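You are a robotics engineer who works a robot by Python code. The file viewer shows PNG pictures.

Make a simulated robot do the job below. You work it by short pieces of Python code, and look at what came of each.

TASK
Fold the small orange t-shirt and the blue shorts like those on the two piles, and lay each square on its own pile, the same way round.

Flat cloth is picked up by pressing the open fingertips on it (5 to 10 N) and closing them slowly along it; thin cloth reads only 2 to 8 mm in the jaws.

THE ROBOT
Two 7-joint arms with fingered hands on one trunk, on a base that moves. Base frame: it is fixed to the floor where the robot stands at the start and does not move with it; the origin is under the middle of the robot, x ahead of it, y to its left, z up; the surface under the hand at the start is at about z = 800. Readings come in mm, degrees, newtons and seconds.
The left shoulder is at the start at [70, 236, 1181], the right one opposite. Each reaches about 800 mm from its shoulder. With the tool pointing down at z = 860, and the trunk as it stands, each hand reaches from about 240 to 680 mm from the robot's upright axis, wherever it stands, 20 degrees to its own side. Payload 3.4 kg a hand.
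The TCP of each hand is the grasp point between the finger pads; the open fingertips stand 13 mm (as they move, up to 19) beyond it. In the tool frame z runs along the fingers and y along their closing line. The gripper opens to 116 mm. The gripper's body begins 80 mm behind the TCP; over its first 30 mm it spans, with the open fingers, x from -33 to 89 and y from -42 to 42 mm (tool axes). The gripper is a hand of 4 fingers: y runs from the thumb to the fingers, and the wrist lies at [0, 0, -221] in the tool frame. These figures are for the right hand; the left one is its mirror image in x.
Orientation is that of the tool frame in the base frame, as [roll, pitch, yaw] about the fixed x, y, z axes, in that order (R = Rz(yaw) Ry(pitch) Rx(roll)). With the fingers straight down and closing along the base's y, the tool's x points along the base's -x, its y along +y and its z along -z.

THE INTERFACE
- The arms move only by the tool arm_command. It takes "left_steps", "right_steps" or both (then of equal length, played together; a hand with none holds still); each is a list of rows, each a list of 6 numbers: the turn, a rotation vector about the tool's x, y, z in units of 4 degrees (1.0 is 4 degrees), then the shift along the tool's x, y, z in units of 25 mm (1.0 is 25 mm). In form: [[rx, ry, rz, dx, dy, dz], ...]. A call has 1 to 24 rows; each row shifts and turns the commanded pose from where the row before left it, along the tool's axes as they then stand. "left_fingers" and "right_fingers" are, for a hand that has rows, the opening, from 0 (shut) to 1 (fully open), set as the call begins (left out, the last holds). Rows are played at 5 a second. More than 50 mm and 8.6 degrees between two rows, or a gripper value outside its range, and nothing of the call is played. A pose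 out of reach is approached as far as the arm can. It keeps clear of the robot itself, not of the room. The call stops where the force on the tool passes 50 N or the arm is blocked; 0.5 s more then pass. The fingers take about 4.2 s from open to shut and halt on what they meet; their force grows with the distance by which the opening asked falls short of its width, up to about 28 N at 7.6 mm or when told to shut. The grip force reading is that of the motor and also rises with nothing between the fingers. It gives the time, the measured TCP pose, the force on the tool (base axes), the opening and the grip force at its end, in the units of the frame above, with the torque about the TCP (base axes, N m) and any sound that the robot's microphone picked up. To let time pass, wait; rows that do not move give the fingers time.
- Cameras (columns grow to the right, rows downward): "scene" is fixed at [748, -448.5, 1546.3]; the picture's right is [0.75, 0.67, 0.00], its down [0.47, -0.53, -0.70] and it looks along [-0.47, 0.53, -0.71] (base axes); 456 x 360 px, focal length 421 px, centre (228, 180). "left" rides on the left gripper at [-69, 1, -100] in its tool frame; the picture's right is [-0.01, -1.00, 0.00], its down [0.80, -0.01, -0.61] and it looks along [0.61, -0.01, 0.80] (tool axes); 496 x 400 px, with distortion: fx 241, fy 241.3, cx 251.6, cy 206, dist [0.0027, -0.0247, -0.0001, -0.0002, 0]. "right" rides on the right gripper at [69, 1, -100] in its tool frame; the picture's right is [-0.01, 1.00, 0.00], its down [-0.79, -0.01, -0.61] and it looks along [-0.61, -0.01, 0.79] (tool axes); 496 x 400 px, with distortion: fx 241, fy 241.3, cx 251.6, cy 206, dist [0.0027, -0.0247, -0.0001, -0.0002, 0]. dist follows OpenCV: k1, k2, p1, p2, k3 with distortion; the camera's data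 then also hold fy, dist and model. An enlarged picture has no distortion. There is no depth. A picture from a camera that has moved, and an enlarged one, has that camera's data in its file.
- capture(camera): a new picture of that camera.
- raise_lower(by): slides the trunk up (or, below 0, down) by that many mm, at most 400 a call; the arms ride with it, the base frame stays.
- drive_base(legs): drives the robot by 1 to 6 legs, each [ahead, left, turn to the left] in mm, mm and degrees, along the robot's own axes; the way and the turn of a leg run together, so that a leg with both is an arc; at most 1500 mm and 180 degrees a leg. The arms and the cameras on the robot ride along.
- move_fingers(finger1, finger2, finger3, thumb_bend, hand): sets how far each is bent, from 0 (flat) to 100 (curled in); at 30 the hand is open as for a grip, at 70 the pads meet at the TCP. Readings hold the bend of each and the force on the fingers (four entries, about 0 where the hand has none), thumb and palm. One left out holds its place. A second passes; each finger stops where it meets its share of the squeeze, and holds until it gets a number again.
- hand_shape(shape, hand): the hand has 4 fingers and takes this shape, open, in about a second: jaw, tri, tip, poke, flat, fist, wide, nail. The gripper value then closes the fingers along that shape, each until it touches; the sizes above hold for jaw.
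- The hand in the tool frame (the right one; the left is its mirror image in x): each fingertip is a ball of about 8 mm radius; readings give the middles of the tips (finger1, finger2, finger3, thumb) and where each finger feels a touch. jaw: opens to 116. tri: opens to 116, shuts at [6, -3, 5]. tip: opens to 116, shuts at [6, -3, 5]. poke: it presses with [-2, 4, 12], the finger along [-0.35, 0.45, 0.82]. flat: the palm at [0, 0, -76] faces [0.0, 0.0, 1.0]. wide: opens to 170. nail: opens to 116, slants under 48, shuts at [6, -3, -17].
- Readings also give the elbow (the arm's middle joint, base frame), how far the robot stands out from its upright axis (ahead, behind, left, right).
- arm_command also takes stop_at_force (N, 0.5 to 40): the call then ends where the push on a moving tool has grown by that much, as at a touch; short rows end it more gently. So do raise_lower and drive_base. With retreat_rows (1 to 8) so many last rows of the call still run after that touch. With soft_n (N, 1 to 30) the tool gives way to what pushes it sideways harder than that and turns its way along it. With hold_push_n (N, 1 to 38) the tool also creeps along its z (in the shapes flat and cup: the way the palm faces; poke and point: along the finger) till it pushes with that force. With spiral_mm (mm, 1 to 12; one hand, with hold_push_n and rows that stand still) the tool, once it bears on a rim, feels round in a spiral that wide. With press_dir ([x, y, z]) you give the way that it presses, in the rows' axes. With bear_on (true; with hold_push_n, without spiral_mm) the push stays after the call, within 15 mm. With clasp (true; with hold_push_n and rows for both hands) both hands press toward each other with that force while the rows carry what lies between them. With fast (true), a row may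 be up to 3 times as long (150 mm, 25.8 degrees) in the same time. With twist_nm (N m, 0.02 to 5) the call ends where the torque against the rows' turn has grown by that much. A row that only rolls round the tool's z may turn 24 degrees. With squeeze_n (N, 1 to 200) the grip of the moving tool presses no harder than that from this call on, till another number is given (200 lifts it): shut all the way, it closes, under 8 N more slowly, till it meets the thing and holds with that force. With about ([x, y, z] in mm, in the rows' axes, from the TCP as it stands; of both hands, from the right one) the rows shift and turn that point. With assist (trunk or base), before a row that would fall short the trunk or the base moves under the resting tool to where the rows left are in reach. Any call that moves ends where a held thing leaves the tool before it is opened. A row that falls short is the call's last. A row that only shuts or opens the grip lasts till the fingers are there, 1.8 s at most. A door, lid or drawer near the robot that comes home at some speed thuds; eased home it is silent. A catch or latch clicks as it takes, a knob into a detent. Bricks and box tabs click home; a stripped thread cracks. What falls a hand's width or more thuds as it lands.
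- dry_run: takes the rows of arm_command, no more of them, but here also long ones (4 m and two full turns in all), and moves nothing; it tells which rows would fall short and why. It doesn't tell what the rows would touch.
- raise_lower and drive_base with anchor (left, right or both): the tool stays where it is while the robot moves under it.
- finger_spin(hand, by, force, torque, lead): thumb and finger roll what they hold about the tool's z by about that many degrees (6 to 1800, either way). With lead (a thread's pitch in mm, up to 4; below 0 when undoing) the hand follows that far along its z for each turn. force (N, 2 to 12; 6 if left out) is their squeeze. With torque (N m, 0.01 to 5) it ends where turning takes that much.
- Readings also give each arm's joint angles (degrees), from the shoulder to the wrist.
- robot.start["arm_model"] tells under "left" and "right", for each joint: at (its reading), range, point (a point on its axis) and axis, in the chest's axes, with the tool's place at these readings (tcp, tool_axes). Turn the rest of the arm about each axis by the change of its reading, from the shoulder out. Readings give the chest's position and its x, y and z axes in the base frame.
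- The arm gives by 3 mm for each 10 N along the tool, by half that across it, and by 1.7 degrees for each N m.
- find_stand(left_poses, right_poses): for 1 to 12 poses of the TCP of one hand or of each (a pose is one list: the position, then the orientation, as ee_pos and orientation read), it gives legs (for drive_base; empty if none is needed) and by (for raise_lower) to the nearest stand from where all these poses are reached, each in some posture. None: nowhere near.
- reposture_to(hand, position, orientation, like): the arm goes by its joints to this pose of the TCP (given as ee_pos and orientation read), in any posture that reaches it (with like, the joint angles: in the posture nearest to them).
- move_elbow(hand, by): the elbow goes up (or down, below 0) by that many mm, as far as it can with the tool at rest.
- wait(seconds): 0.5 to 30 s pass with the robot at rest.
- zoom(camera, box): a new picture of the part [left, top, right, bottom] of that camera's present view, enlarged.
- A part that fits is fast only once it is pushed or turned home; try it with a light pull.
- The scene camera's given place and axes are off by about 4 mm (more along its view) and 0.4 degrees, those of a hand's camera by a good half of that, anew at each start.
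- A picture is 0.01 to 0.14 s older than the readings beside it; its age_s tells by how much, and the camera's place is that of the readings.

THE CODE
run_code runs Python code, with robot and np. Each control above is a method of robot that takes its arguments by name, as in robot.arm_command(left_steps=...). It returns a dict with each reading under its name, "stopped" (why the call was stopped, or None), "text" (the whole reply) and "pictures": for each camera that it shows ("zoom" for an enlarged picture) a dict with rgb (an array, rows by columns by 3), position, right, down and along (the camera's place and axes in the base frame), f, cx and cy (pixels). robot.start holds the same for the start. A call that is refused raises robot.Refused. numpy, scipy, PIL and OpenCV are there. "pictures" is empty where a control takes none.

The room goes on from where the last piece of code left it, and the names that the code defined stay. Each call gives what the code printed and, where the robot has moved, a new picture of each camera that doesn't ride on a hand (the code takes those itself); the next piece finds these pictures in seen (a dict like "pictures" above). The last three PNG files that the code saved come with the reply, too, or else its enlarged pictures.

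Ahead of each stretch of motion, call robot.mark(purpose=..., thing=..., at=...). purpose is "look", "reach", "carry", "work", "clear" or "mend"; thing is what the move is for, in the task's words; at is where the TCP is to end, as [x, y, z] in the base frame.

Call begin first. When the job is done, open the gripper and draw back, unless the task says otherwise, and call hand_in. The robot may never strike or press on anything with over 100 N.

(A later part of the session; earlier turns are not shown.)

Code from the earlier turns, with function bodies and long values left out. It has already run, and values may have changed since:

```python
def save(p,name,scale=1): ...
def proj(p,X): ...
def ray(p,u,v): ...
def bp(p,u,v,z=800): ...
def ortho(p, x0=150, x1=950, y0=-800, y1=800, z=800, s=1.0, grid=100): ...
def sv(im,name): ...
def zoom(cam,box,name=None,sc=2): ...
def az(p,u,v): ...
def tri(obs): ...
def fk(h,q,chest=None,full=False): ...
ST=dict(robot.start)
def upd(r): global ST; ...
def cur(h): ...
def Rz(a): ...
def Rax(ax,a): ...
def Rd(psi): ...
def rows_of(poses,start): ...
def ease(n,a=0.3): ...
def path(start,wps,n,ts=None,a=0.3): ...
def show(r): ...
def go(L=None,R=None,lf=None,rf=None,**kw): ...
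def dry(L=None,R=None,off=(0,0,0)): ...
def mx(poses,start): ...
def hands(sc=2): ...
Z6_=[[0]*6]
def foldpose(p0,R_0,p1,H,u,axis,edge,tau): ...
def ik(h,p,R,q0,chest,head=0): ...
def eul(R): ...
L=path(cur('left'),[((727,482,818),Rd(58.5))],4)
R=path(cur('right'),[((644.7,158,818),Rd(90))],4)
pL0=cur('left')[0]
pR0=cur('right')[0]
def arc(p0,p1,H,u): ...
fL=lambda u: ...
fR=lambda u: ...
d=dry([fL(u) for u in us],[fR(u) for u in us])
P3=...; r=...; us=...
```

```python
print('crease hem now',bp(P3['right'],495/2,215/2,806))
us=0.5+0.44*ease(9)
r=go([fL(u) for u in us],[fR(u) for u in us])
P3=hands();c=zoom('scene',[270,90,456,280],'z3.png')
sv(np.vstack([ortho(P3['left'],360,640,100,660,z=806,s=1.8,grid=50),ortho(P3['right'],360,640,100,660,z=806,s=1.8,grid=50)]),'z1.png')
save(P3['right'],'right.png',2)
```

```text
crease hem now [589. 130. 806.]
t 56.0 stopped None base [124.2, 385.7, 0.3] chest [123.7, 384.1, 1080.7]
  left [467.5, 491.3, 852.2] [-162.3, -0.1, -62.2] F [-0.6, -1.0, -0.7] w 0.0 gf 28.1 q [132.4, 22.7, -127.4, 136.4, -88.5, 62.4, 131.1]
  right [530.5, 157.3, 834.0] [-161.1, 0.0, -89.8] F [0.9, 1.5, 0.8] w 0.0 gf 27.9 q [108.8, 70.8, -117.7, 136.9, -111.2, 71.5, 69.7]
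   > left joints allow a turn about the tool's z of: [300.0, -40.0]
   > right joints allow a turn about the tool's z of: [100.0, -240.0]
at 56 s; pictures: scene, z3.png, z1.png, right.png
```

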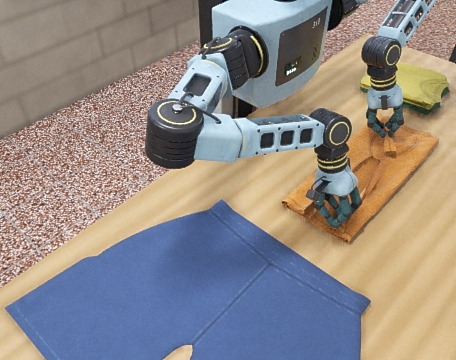

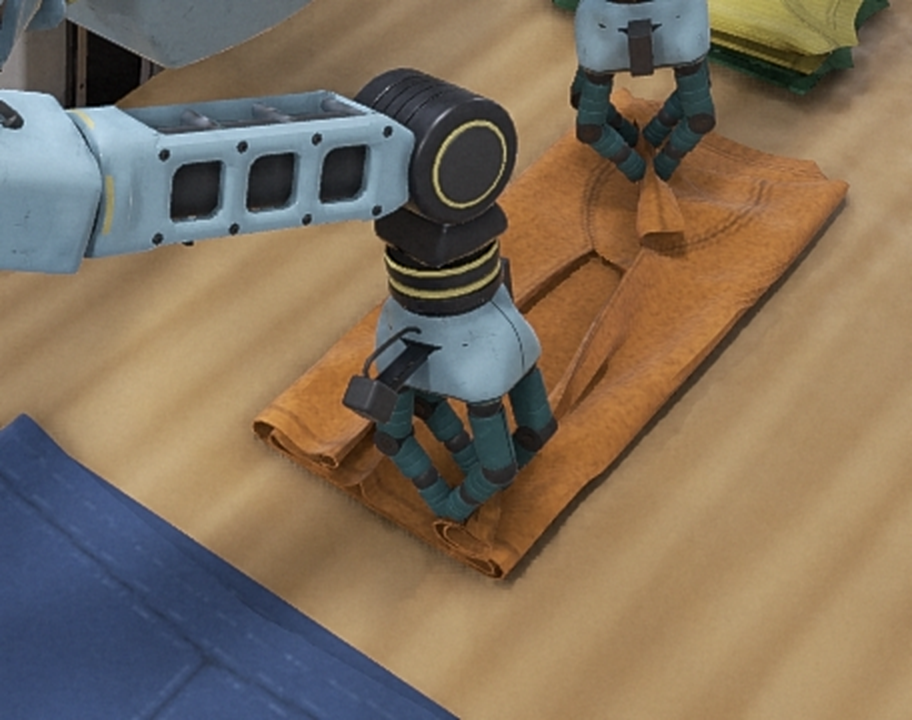

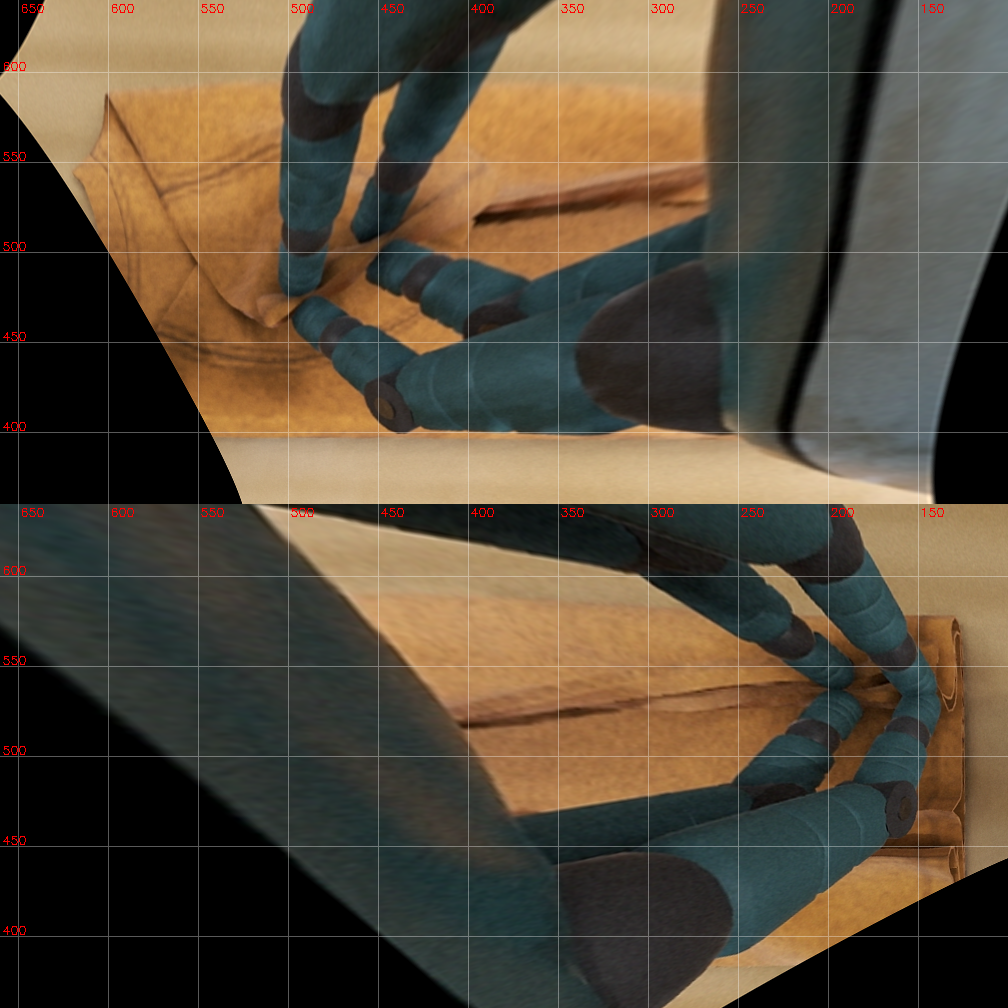

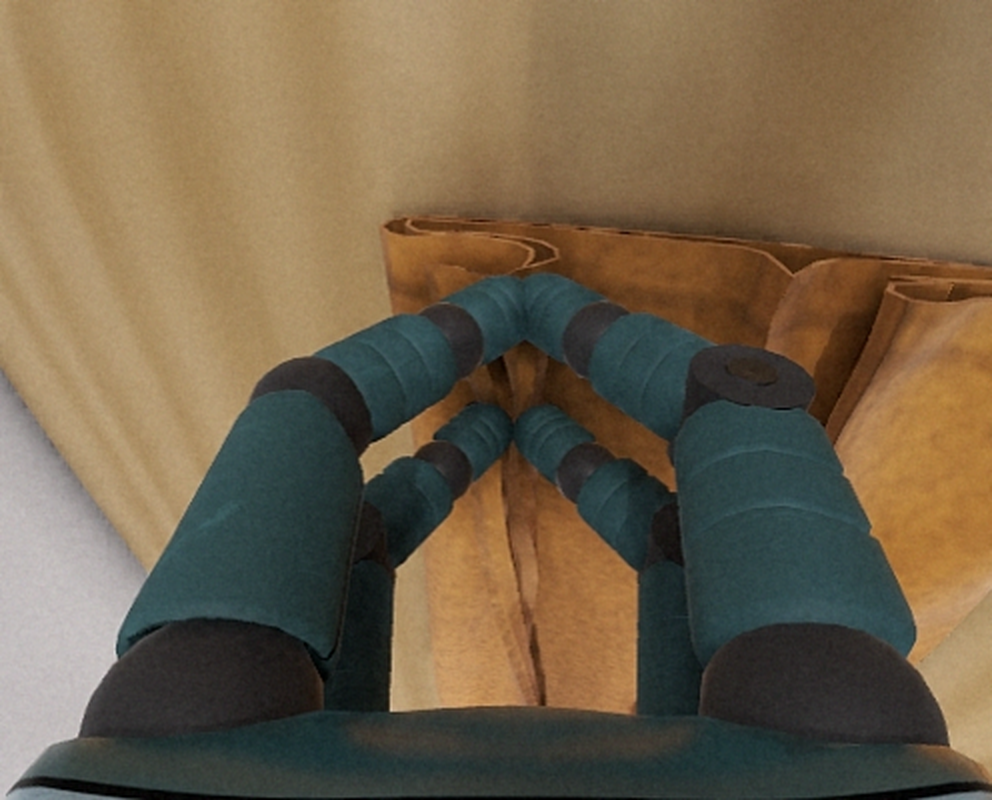

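```python
RLe=Rd(121.5)*Rax((1,0,0),20);RRe=cur('right')[1]
L=path(cur('left'),[((456,492,836),RLe)],3);R=path(cur('right'),[((529,158,828),RRe)],3)
r=go(L,R)
robot.mark(purpose='clear',thing='orange t-shirt',at=[456,492,865])
pl,Rl=cur('left');pr,Rr=cur('right')
L=[(pl+[0,0,1],Rl),(pl+[0,0,3],Rl)]+path((pl+[0,0,3],Rl),[(pl+[0,0,32],Rd(121.5))],6)
R=[(pr+[0,0,1],Rr),(pr+[0,0,3],Rr)]+path((pr+[0,0,3],Rr),[(pr+[0,0,32],Rd(90))],6)
r=go(L,R,lf=32/116,rf=32/116)
P3=hands();c=zoom('scene',[270,90,456,280],'z3.png')
```

```text
t 57.5 stopped None base [124.2, 385.7, 0.3] chest [123.8, 384.2, 1080.7]
  left [455.9, 492.4, 835.8] [-160.3, 0.0, -58.6] F [-0.9, -1.3, -1.0] w 0.0 gf 28.2 q [130.7, 18.4, -128.2, 137.8, -92.1, 62.7, 141.3]
  right [528.9, 158.4, 828.1] [-161.1, 0.0, -89.8] F [1.2, 1.5, 0.9] w 0.0 gf 27.9 q [110.2, 70.1, -120.6, 137.0, -112.2, 70.2, 70.8]
   > left joints allow a turn about the tool's z of: [310.0, -30.0]
   > right joints allow a turn about the tool's z of: [100.0, -240.0]
t 60.4 stopped None base [124.2, 385.7, 0.3] chest [123.9, 384.4, 1080.7]
  left [455.8, 492.2, 868.1] [-179.9, 0.2, -58.6] F [0.4, -0.1, -0.6] w 33.8 gf 0.0 q [128.5, 35.4, -124.3, 130.9, -71.3, 64.0, 112.8]
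  right [529.2, 158.8, 860.4] [-180.0, 0.0, -89.7] F [0.7, 0.2, 0.2] w 31.2 gf 0.0 q [112.1, 61.4, -114.1, 121.2, -83.5, 80.8, 57.1]
   > left joints allow a turn about the tool's z of: [290.0, -80.0]
   > right joints allow a turn about the tool's z of: [110.0, -230.0]
at 60 s; pictures: scene, left.png, right.png, z3.png
```

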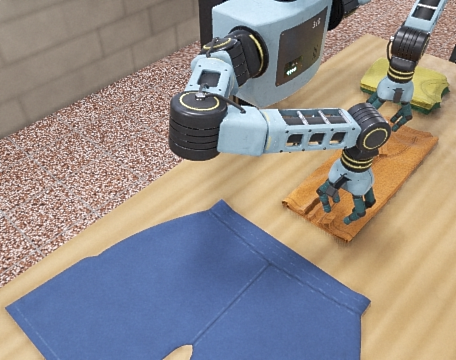

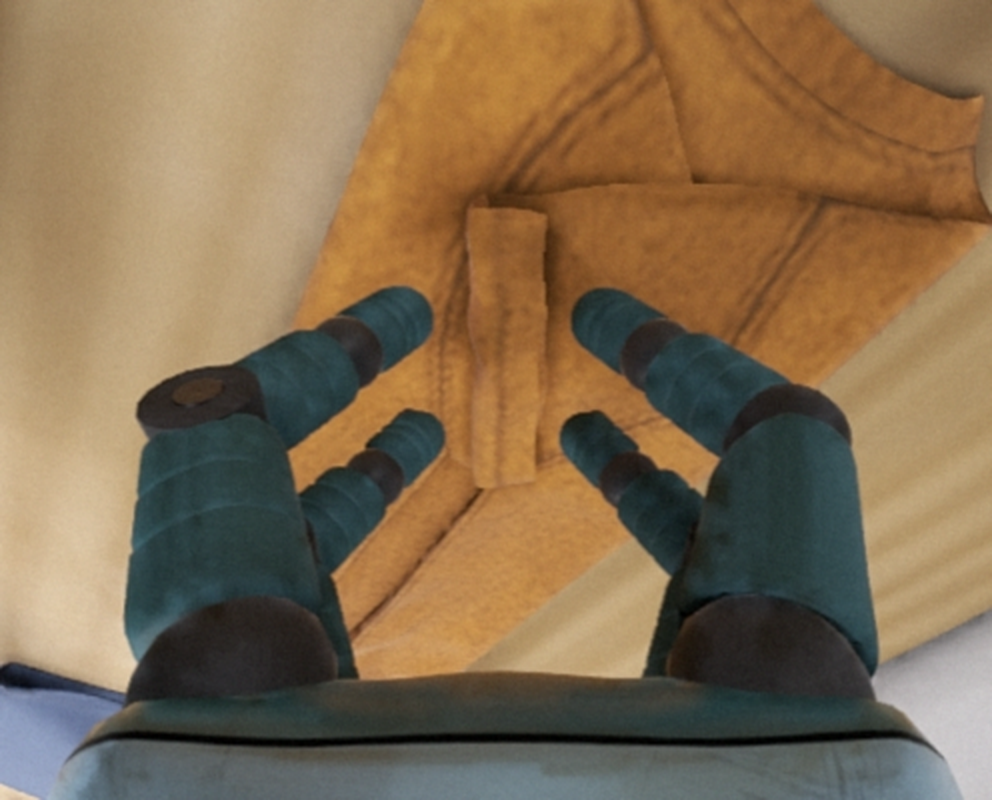

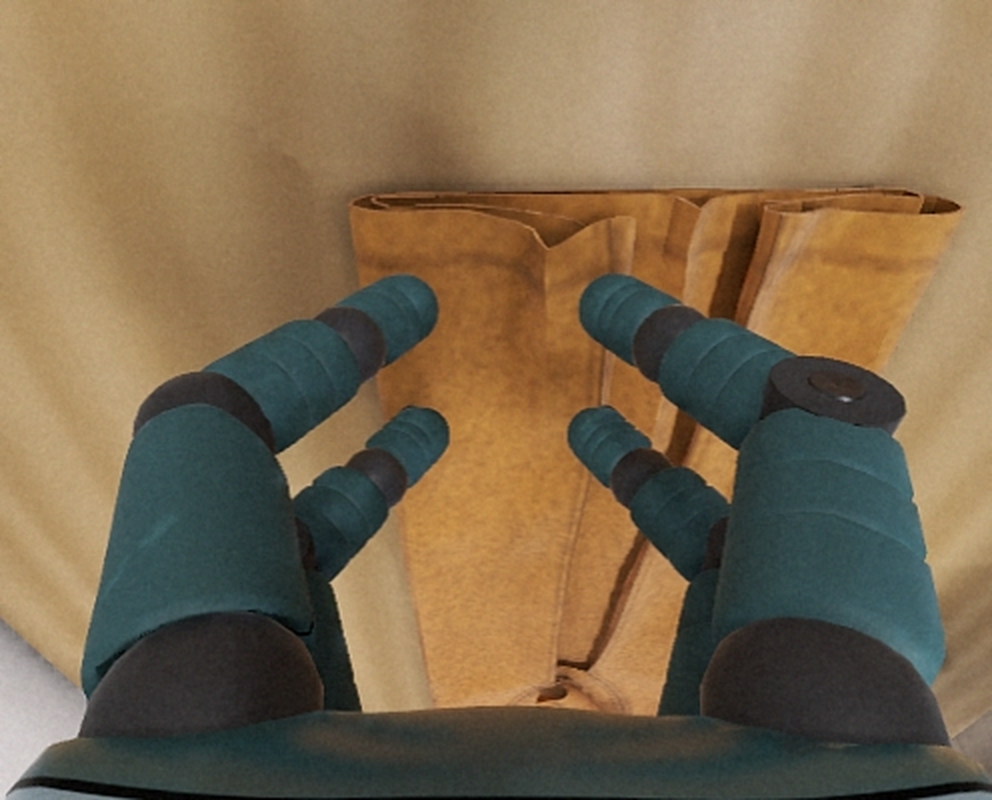

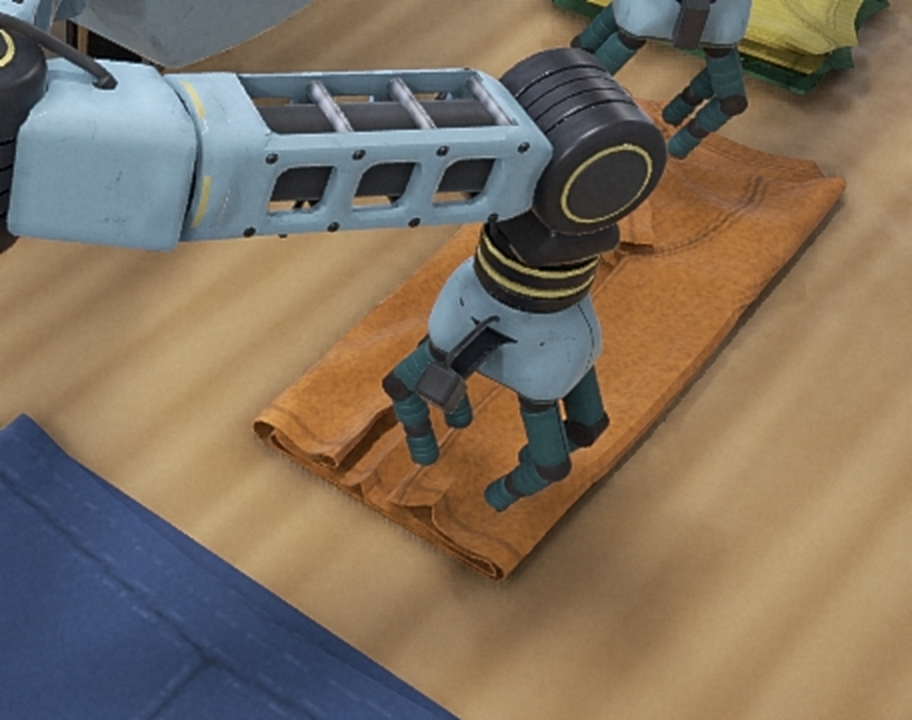

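```python
a=zoom('scene',[375,125,425,165],'z1.png')
b=zoom('right',[250,315,320,365],'z2.png')
for z in(815,825,832): print(z,[bp(P3['left'],u/2,v/2,z) for u,v in[(548,213),(535,482),(468,208),(476,488)]])
```

```text
815 [array([453. , 523.7, 815. ]), array([514.7, 425.6, 815. ]), array([431.6, 512.1, 815. ]), array([494. , 408.3, 815. ])]
825 [array([450.9, 525.5, 825. ]), array([508.5, 433.8, 825. ]), array([430.8, 514.6, 825. ]), array([489.2, 417.6, 825. ])]
832 [array([449.3, 526.7, 832. ]), array([504.2, 439.5, 832. ]), array([430.2, 516.4, 832. ]), array([485.8, 424.1, 832. ])]
at 60 s; pictures: z1.png, z2.png
```

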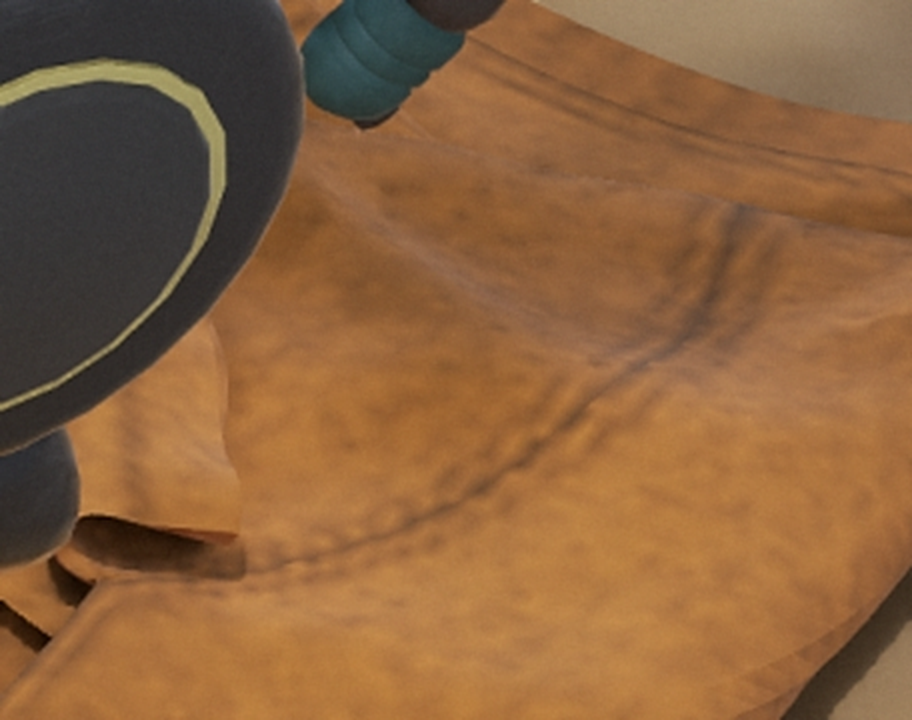

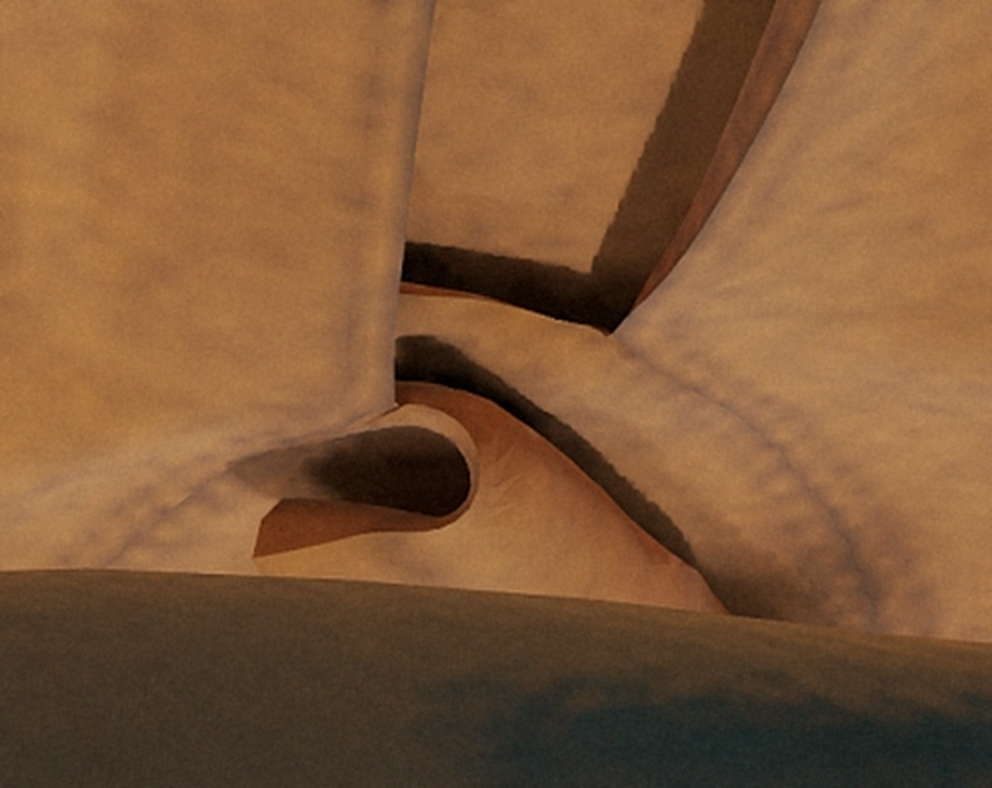

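```python
X,_=tri([(P3['left'],535/2,482/2),(b,255/2,557/2)]);print(X,_)
X2,_=tri([(P3['left'],535/2,482/2),(b,262/2,522/2)]);print(X2,_)
if 818<X[2]<836:
    robot.mark(purpose='mend',thing='orange t-shirt: turned-back far cuff',at=[421,443,827])
    n1=np.array([-0.85,-0.53,0]);s0=np.array([473,476,828.])
    Q=Rd(121.5)
    L=path(cur('left'),[(s0+[0,1,16],Q),(s0,Q)],5)
    L+=[(s0+n1*d-[0,0,min(d,30)/30*1.5],Q) for d in (5,13,22,31,40,49,58)]
    L+=path(L[-1],[(s0+n1*70+[0,0,14],Q),((425,425,885),Rd(105))],6,a=0.25)
    d=dry(L)
    if 'every row' in d['text']:
        r=go(L,None,lf=32/116)
        P3=hands();c=zoom('scene',[270,90,456,280],'z3.png')
```

```text
[508.7 434.1 825.4] [array([0.4, 0.2]), array([ 1.8, -1. ])]
[508.8 432.6 823.5] [array([-0.6, -0.3]), array([-2.7,  1.6])]
every row is in reach
t 64.4 stopped None base [124.2, 385.7, 0.3] chest [124.1, 384.3, 1081.7]
  left [425.6, 424.7, 884.4] [179.9, 0.0, -74.5] F [-0.5, 0.4, -0.1] w 33.8 gf 0.1 q [125.0, 23.5, -113.2, 128.1, -67.9, 65.5, 108.3]
  right [529.0, 158.4, 860.4] [-180.0, 0.0, -89.7] F [0.6, 0.4, 0.2] w 31.2 gf 0.0 q [112.0, 61.5, -114.2, 121.3, -83.7, 80.8, 57.1]
   > left joints allow a turn about the tool's z of: [280.0, -120.0]
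at 64 s; pictures: scene, left.png, right.png, z3.png
```

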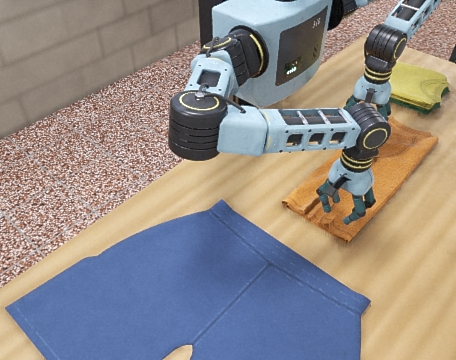

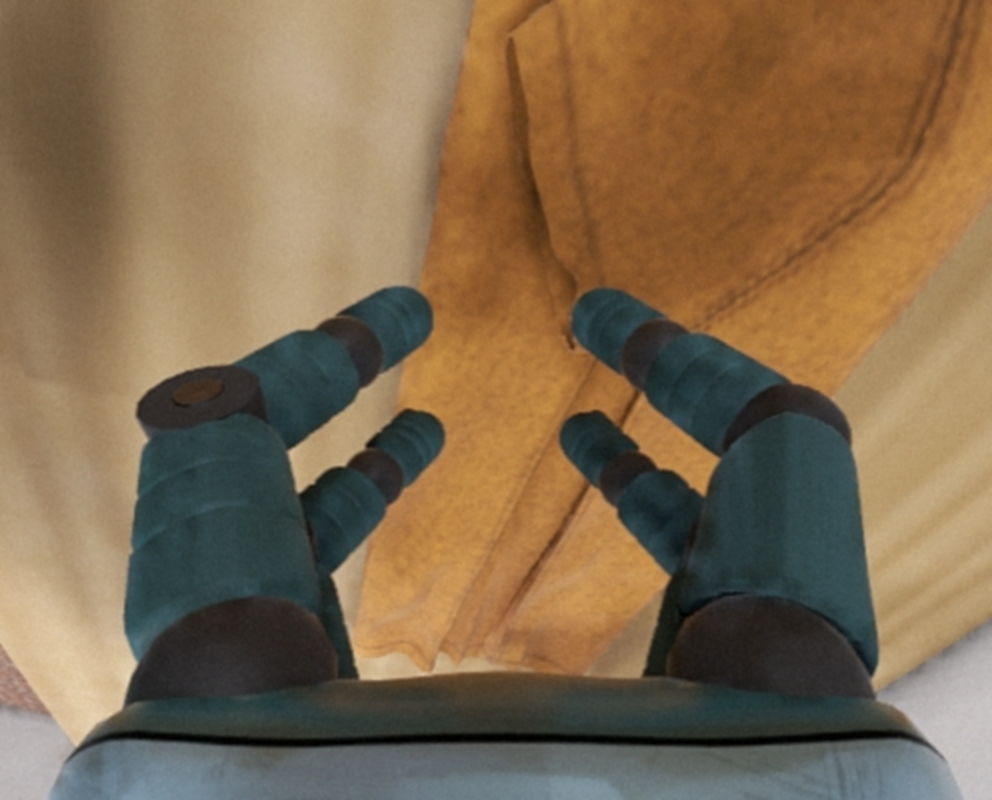

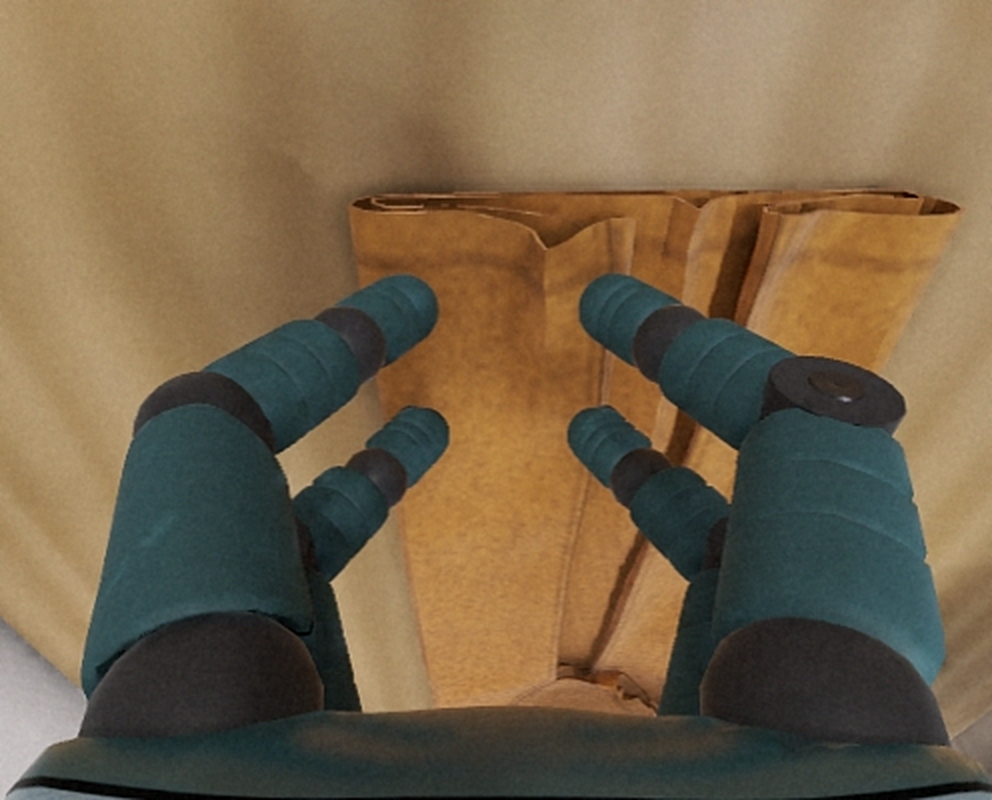

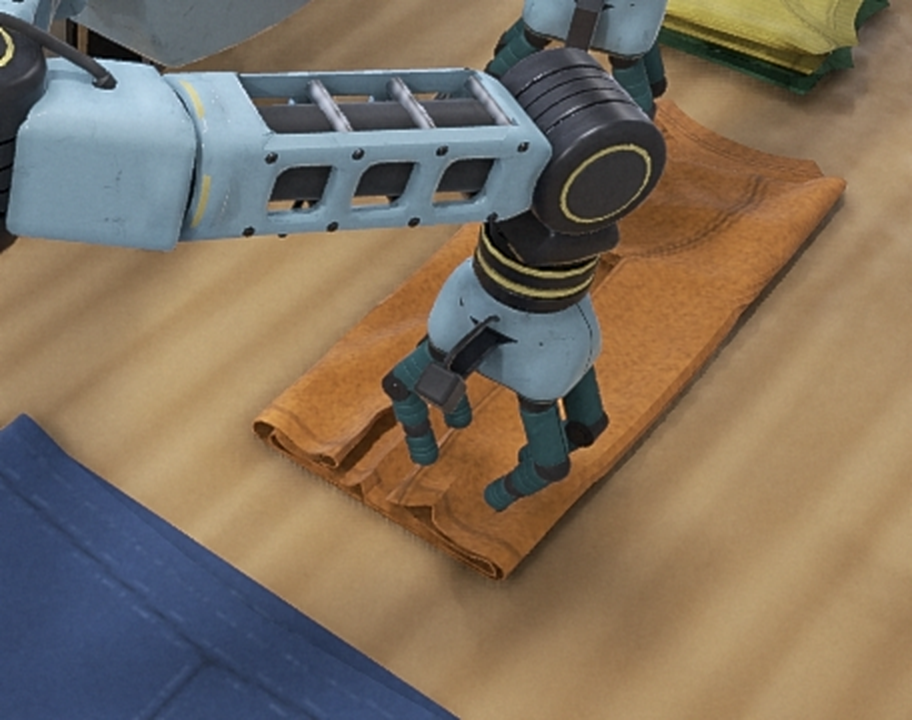

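```python
print(bp(P3['right'],350/2,205/2,806),bp(P3['right'],962/2,207/2,806),bp(P3['right'],600/2,190/2,801))
Xa=np.array([1.,0,0])
def Rt(a,psi=0): return Rax(Xa,a)*Rd(psi)
base=np.array([124.2,385.7,0])
for b0,dy in[((80,240),270),((60,230),290),((80,200),300),((100,260),270)]:
    off=np.array([*b0,0])-base;print(b0,dy)
    ch=np.array([*b0,1081])
    L=[((490+off[0],380+off[1],890),Rd(60)),((549,146,870),Rt(5)),((549,146,817),Rt(5)),((549,250,905),Rt(-5)),((549,565-dy,835),Rt(-20))]
    R=[((480+off[0],210+off[1],880),Rd(50)),((417,146,870),Rt(5)),((417,146,817),Rt(5)),((417,250,905),Rt(-5)),((417,565-dy,835),Rt(-20))]
    dry(L,R,off)
    for h,S in(('left',L),('right',R)):
        q=np.array(ST[h+'_joint angles'])
        for p,Q in S[2::2]:
            q,e1,e2=ik(h,p,Q,q,ch);print('  ',h,q,e1,e2)
```

```text
[575.7 127.8 806. ] [385.4 127.6 806. ] [498.9 125.1 801. ]
(80, 240) 270
right hand would fall short: row 5 (row 5: the arm would meet the robot's body; short by 12.0 mm and 2.0 degrees; no clear posture reaches the last pose from here; it does with the base -71.0 mm ahead and 71.0 to the left; it does with the tool turned by [0.0, 14.0, -5.0] degrees about the base axes; with assist the robot looks for a place from which the rows are in reach)
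   left [  97.8  -12.8 -111.3   57.9  -72.6   79.6  -22.9] 0.0 0.0
   left [  98.8   36.8 -107.6   99.7  -73.8   59.6  -33. ] 0.0 0.0
   right [ 129.5   27.1 -136.8  129.3  -73.2   45.3  171. ] 0.0 0.0
   right [ 126.8  -22.  -125.7   87.1  -45.    71.3  171. ] 0.6 0.3
(60, 230) 290
every row is in reach
   left [  96.8  -13.  -111.7   53.2  -72.5   80.3  -27.2] 0.0 0.0
   left [  97.6   32.9 -106.5   93.3  -72.3   60.6  -35.5] 0.0 0.0
   right [ 119.1   31.5 -127.2  124.1  -78.3   55.   171. ] 0.0 0.0
   right [ 122.5  -18.4 -124.9   85.7  -50.6   74.3  171. ] 0.0 0.0
(80, 200) 300
right hand would fall short: row 5 (row 5: the arm would meet the robot's body; short by 18.0 mm and 4.0 degrees; no clear posture reaches the last pose from here; it does with the base -71.0 mm ahead and 71.0 to the left; it does with the tool turned by [0.0, 14.0, -5.0] degrees about the base axes; with assist the robot looks for a place from which the rows are in reach)
   left [  99.9   -3.9 -112.    69.2  -73.7   77.5  -21. ] 0.0 0.0
   left [  99.2   38.5 -108.1  100.4  -73.4   59.6  -34.2] 0.0 0.0
   right [ 132.5   14.2 -136.8  124.9  -63.5   38.9  171. ] 0.0 0.0
   right [ 124.4  -22.  -124.3   84.7  -46.6   73.3  171. ] 2.2 1.1
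(100, 260) 270
right hand would fall short: row 5 (row 5: the arm would meet the robot's body; short by 17.0 mm and 3.0 degrees; the last pose is in reach with the trunk moved by 250.0 mm; with assist the robot looks for a place from which the rows are in reach)
   left [  98.   -15.5 -110.9   58.5  -72.4   79.6  -19.6] 0.0 0.0
   left [  99.6   35.3 -108.   103.5  -75.7   58.1  -27.3] 0.0 0.0
   right [ 135.9   27.4 -142.9  135.3  -72.8   40.5  171. ] 0.0 0.0
   right [ 134.1  -22.  -127.2   95.7  -39.7   65.1  171. ] 0.2 0.1
at 64 s; pictures: scene
```

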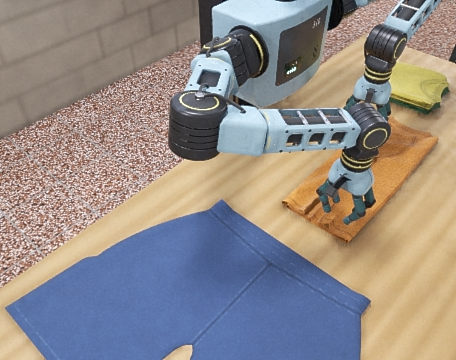

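```python
def basep(): b=ST['robot x, y, heading'];return (b[0],b[1],b[2],ST['chest position'][2])
def as_now(poses,B):
    # poses wanted with the robot at B=(x,y,heading,chest z) -> same poses relative to the robot as it stands now
    x,y,h,z=basep();Q=Rz(h-B[2])
    return [(Q.apply(np.array(p,float)-[B[0],B[1],B[3]])+[x,y,z],Q*R) for p,R in poses]
def leg_to(B):
    x,y,h,_=basep();d=Rz(-h).apply([B[0]-x,B[1]-y,0]);return [float(d[0]),float(d[1]),float(B[2]-h)]
def pair(c,ang,z,Rl,half=66):
    # ang: 0 = left hand at +x; 96 = turned for the pile
    e=Rz(ang).apply([1,0,0]);c=np.array([c[0],c[1],z],float)
    return (c+e*half,Rz(ang)*Rl),(c-e*half,Rz(ang)*Rl)
def seq(items):
    L=[];R=[]
    for B,(l,r) in items: L+=as_now([l],B);R+=as_now([r],B)
    return L,R
def ikseq(items):
    for k,h in enumerate(('left','right')):
        q=np.array(ST[h+'_joint angles'])
        for B,pr in items:
            q,e1,e2=ik(h,*pr[k],q,(B[0],B[1],B[3]),B[2]);print('  ',h,q,e1,e2)
B1=(50,275,-12,1081);B2=(50,555,-12,1081);B2h=(50,555,-12,1200);B3=(0,620,12,1200)
it=[(B1,pair((483,146),0,880,Rt(5))),(B1,pair((483,146),0,817,Rt(5))),(B1,pair((483,240),0,905,Rt(-5))),(B2,pair((483,565),0,835,Rt(-20))),(B2,pair((483,590),0,820,Rt(-5))),
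    (B2,pair((483,480),0,950,Rt(0))),(B2h,pair((483,480),0,1090,Rt(0))),(B3,pair((400,680),50,1100,Rt(0))),(B3,pair((285,768),96.5,1080,Rt(0))),(B3,pair((400,781),96.5,1010,Rt(-10))),(B3,pair((470,789),96.5,860,Rt(-20)))]
L,R=seq(it);L=[((490,350,890),Rd(60))]+L;R=[((470,200,880),Rd(45))]+R
dry(L,R);ikseq(it)
```

```text
every row is in reach
   left [ 103.7   -1.8 -108.7   59.7  -70.    85.7  -20.3] 0.0 0.0
   left [  97.5   -2.8 -112.2   58.9  -73.    79.7  -19.8] 0.0 0.0
   left [ 109.    26.8 -107.    89.6  -71.1   77.6  -19.3] 0.0 0.0
   left [ 100.3   46.  -109.5  102.3  -76.1   58.6  -27. ] 0.0 0.0
   left [ 103.4   38.9 -114.    99.1  -79.7   68.6  -21.8] 0.0 0.0
   left [ 111.7   14.4 -104.3   76.2  -67.4   87.1  -19.5] 0.0 0.0
   left [ 113.3   14.  -103.2   74.6  -66.2   89.4  -20.2] 0.0 0.0
   left [ 119.1   15.9 -104.7   86.   -61.6   86.5   13.6] 0.0 0.0
   left [ 134.6   52.7 -112.6  133.7  -61.3   83.    68.5] 0.0 0.0
   left [ 122.9   43.6 -120.3  120.1  -81.7   69.    65.2] 0.0 0.0
   left [ 101.3   34.  -127.7  106.1 -112.2   50.5   76.9] 0.0 0.0
   right [ 114.4   29.7 -111.4  113.6  -71.3   69.7  155. ] 0.0 0.0
   right [ 108.4   27.5 -116.7  113.1  -79.    63.   157.1] 0.0 0.0
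   right [ 116.1    4.6 -105.8   98.1  -66.4   79.2  164.6] 0.0 0.0
   right [ 109.3  -19.5 -113.4   78.1  -68.5   85.9  167.3] 0.0 0.0
   right [ 106.4  -11.9 -111.2   85.3  -71.5   72.9  168.6] 0.0 0.0
   right [ 118.4   17.3 -101.8  104.1  -64.1   81.4  160. ] 0.0 0.0
   right [ 120.    17.4 -100.1  102.7  -62.    83.8  159.2] 0.0 0.0
   right [119.7  32.7 -96.6 116.3 -63.3  88.  133.6] 0.0 0.0
   right [114.   15.7 -90.7 113.8 -66.4  86.2 102.7] 0.0 0.0
   right [ 108.8   15.2 -103.1  103.9  -84.1   78.6   92.5] 0.0 0.0
   right [  94.1    8.4 -118.2   91.3 -108.5   63.1   96.8] 0.0 0.0
at 64 s; pictures: scene
```

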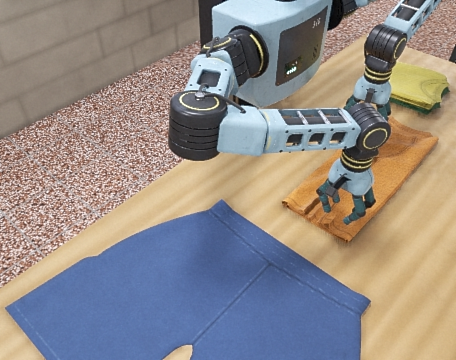

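```python
robot.mark(purpose='reach',thing='orange t-shirt: hem',at=[549,146,817])
r=show(robot.drive_base(legs=[leg_to(B1)]))
l,rr=pair((481,146),0,850,Rt(5),66)
L=path(cur('left'),[((470,230,895),Rt(2,45)),l],17,a=0.25);R=path(cur('right'),[((405,60,880),Rt(2,40)),rr],17,a=0.25)
print(mx(L,cur('left')),mx(R,cur('right')), min(np.linalg.norm(a[0]-b[0]) for a,b in zip(L,R)))
d=dry(L,R)
if 'every row' in d['text']:
    r=go(L,R,lf=40/116,rf=40/116)
    P3=hands()
    sv(np.hstack([ortho(P3['left'],360,620,80,280,z=804,s=2.5,grid=20),ortho(P3['right'],360,620,80,280,z=804,s=2.5,grid=20)]),'z1.png')
```

```text
t 66.4 stopped None base [36.0, 282.4, -12.2] chest [37.4, 281.7, 1081.7]
  left [340.6, 255.8, 884.0] [179.9, 0.0, -87.0] F [0.0, -0.3, -0.1] w 33.8 gf 0.1 q [125.0, 23.5, -113.3, 128.1, -67.9, 65.5, 108.4]
  right [383.9, -26.6, 860.4] [180.0, -0.1, -102.3] F [0.4, 0.3, -0.2] w 31.2 gf 0.1 q [112.0, 61.5, -114.2, 121.3, -83.7, 80.8, 57.1]
(np.float64(6.7), np.float64(19.9)) (np.float64(5.7), np.float64(13.4)) 126.87635114389276
every row is in reach
t 70.3 stopped None base [36.0, 282.3, -12.2] chest [38.1, 281.2, 1081.6]
  left [546.5, 145.8, 849.8] [174.9, -0.2, -179.9] F [-1.1, 0.1, -0.5] w 40.9 gf 0.1 q [98.7, -3.9, -107.6, 54.9, -74.1, 85.1, -21.5]
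  right [414.3, 145.3, 850.7] [174.8, -0.1, -179.9] F [0.3, -0.4, -0.5] w 38.8 gf 0.0 q [108.8, 30.6, -111.1, 112.4, -76.7, 69.1, 154.3]
   > left joints allow a turn about the tool's z of: [150.0, -200.0]
   > right joints allow a turn about the tool's z of: [20.0, -320.0]
at 70 s; pictures: scene, left.png, right.png, z1.png
```

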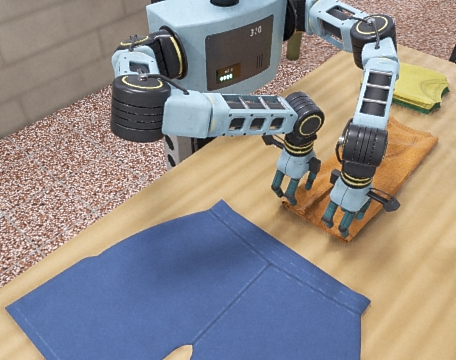

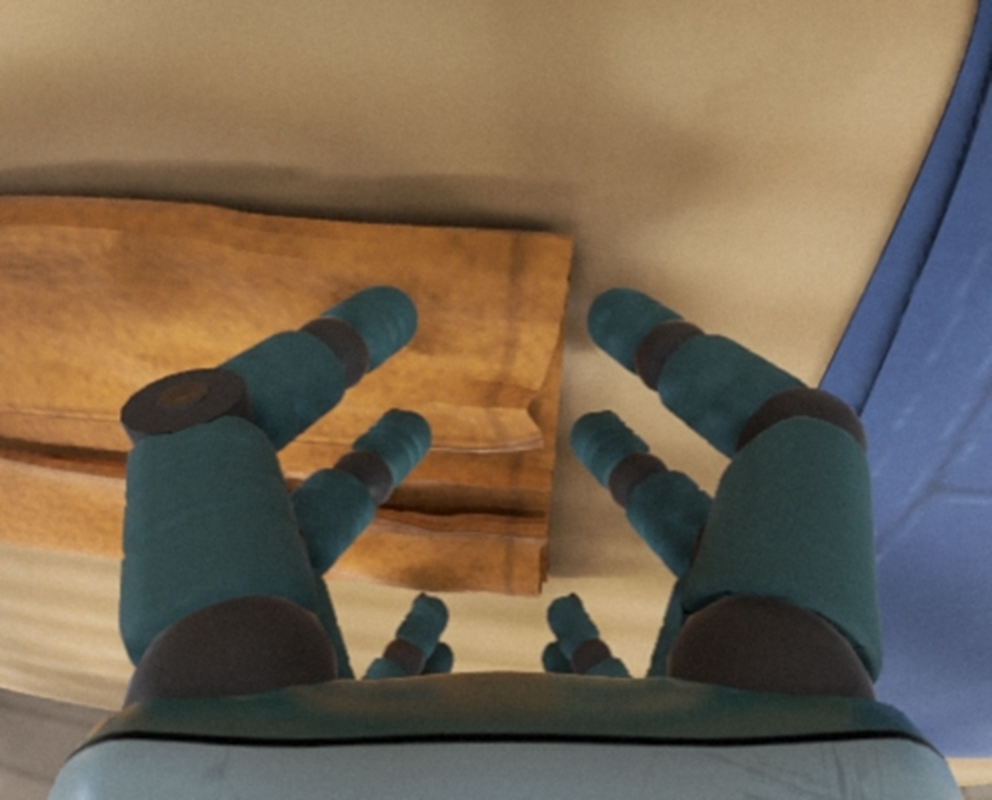

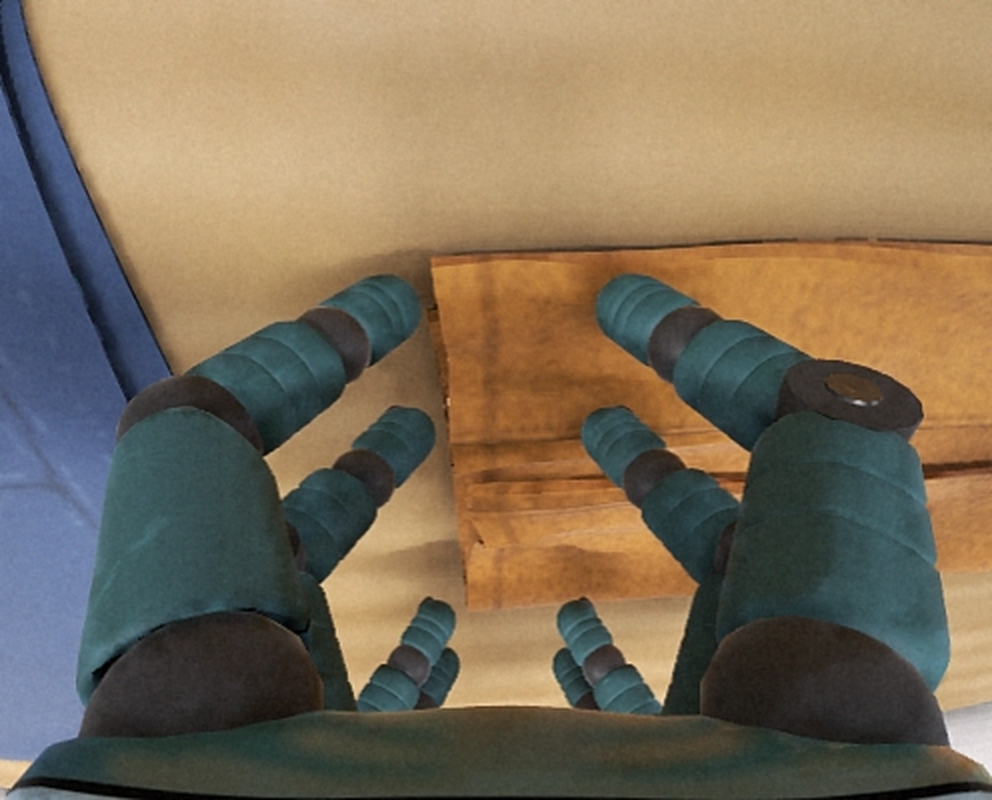

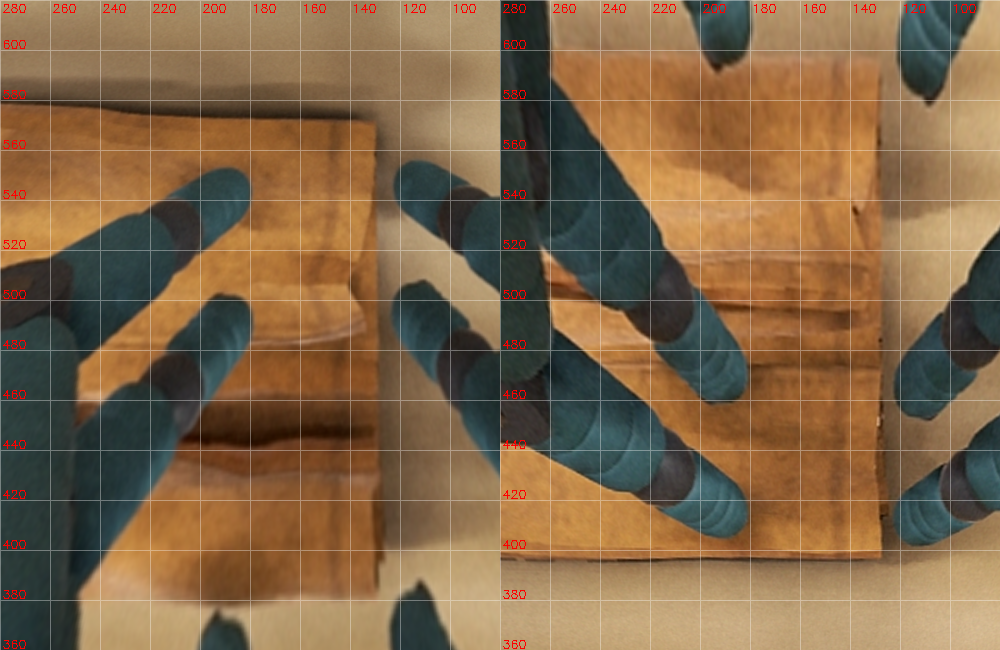

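```python
L=path(cur('left'),[((548,148,821),Rt(5))],4);R=path(cur('right'),[((420,147,821),Rt(5))],4)
d=dry(L,R)
r=go(L,R)
r=show(robot.arm_command(left_steps=Z6_*3,right_steps=Z6_*3,hold_push_n=8))
if r['left_wrist_force'][2]>4 and r['right_wrist_force'][2]>4:
    robot.mark(purpose='work',thing='orange t-shirt: pinch hem',at=[548,162,817])
    rows=[[0,0,0,0,2.0/25,0]]*7+Z6_*3
    r=show(robot.arm_command(left_steps=rows,right_steps=rows,left_fingers=0,right_fingers=0,hold_push_n=8))
P3=hands();c=zoom('scene',[270,170,380,257],'z3.png')
```

```text
every row is in reach
t 71.5 stopped None base [36.0, 282.3, -12.2] chest [38.0, 281.3, 1081.6]
  left [547.9, 148.0, 821.5] [175.2, 0.2, 179.6] F [-0.5, -0.1, -0.1] w 40.9 gf 0.1 q [96.0, -3.6, -109.1, 55.4, -75.8, 81.9, -21.6]
  right [420.4, 147.4, 820.4] [175.1, 0.2, -179.9] F [-0.1, 0.9, 0.5] w 38.9 gf 0.1 q [105.6, 28.6, -113.3, 110.5, -80.3, 66.2, 154.7]
   > left joints allow a turn about the tool's z of: [150.0, -200.0]
   > right joints allow a turn about the tool's z of: [20.0, -320.0]
t 72.6 stopped None base [36.0, 282.3, -12.3] chest [37.2, 281.4, 1081.8]
  left [547.7, 147.8, 815.2] [175.5, 0.2, 179.7] F [0.1, -0.3, 4.5] w 41.0 gf 0.0 q [95.3, -3.6, -109.4, 55.1, -76.1, 81.1, -21.6]
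  right [420.2, 148.0, 816.4] [175.3, 0.3, -179.8] F [0.8, -0.7, 6.1] w 39.5 gf 0.1 q [105.1, 28.2, -113.6, 110.2, -81.0, 65.9, 154.9]
   > left joints allow a turn about the tool's z of: [150.0, -200.0]
   > right joints allow a turn about the tool's z of: [20.0, -320.0]
t 75.3 stopped None base [36.0, 282.4, -12.2] chest [36.9, 282.1, 1081.5]
  left [548.2, 163.4, 813.2] [175.3, 0.3, 179.7] F [-1.0, 0.5, 3.4] w 6.2 gf 28.5 q [95.9, -0.3, -109.7, 59.6, -76.6, 80.5, -20.6]
  right [420.3, 162.8, 816.1] [175.0, 0.5, -179.8] F [0.5, 0.9, 6.1] w 0.0 gf 28.0 q [104.6, 25.9, -113.0, 109.3, -80.9, 65.6, 156.4]
   > left joints allow a turn about the tool's z of: [150.0, -200.0]
   > right joints allow a turn about the tool's z of: [40.0, -330.0]
at 75 s; pictures: scene, left.png, right.png, z3.png
```

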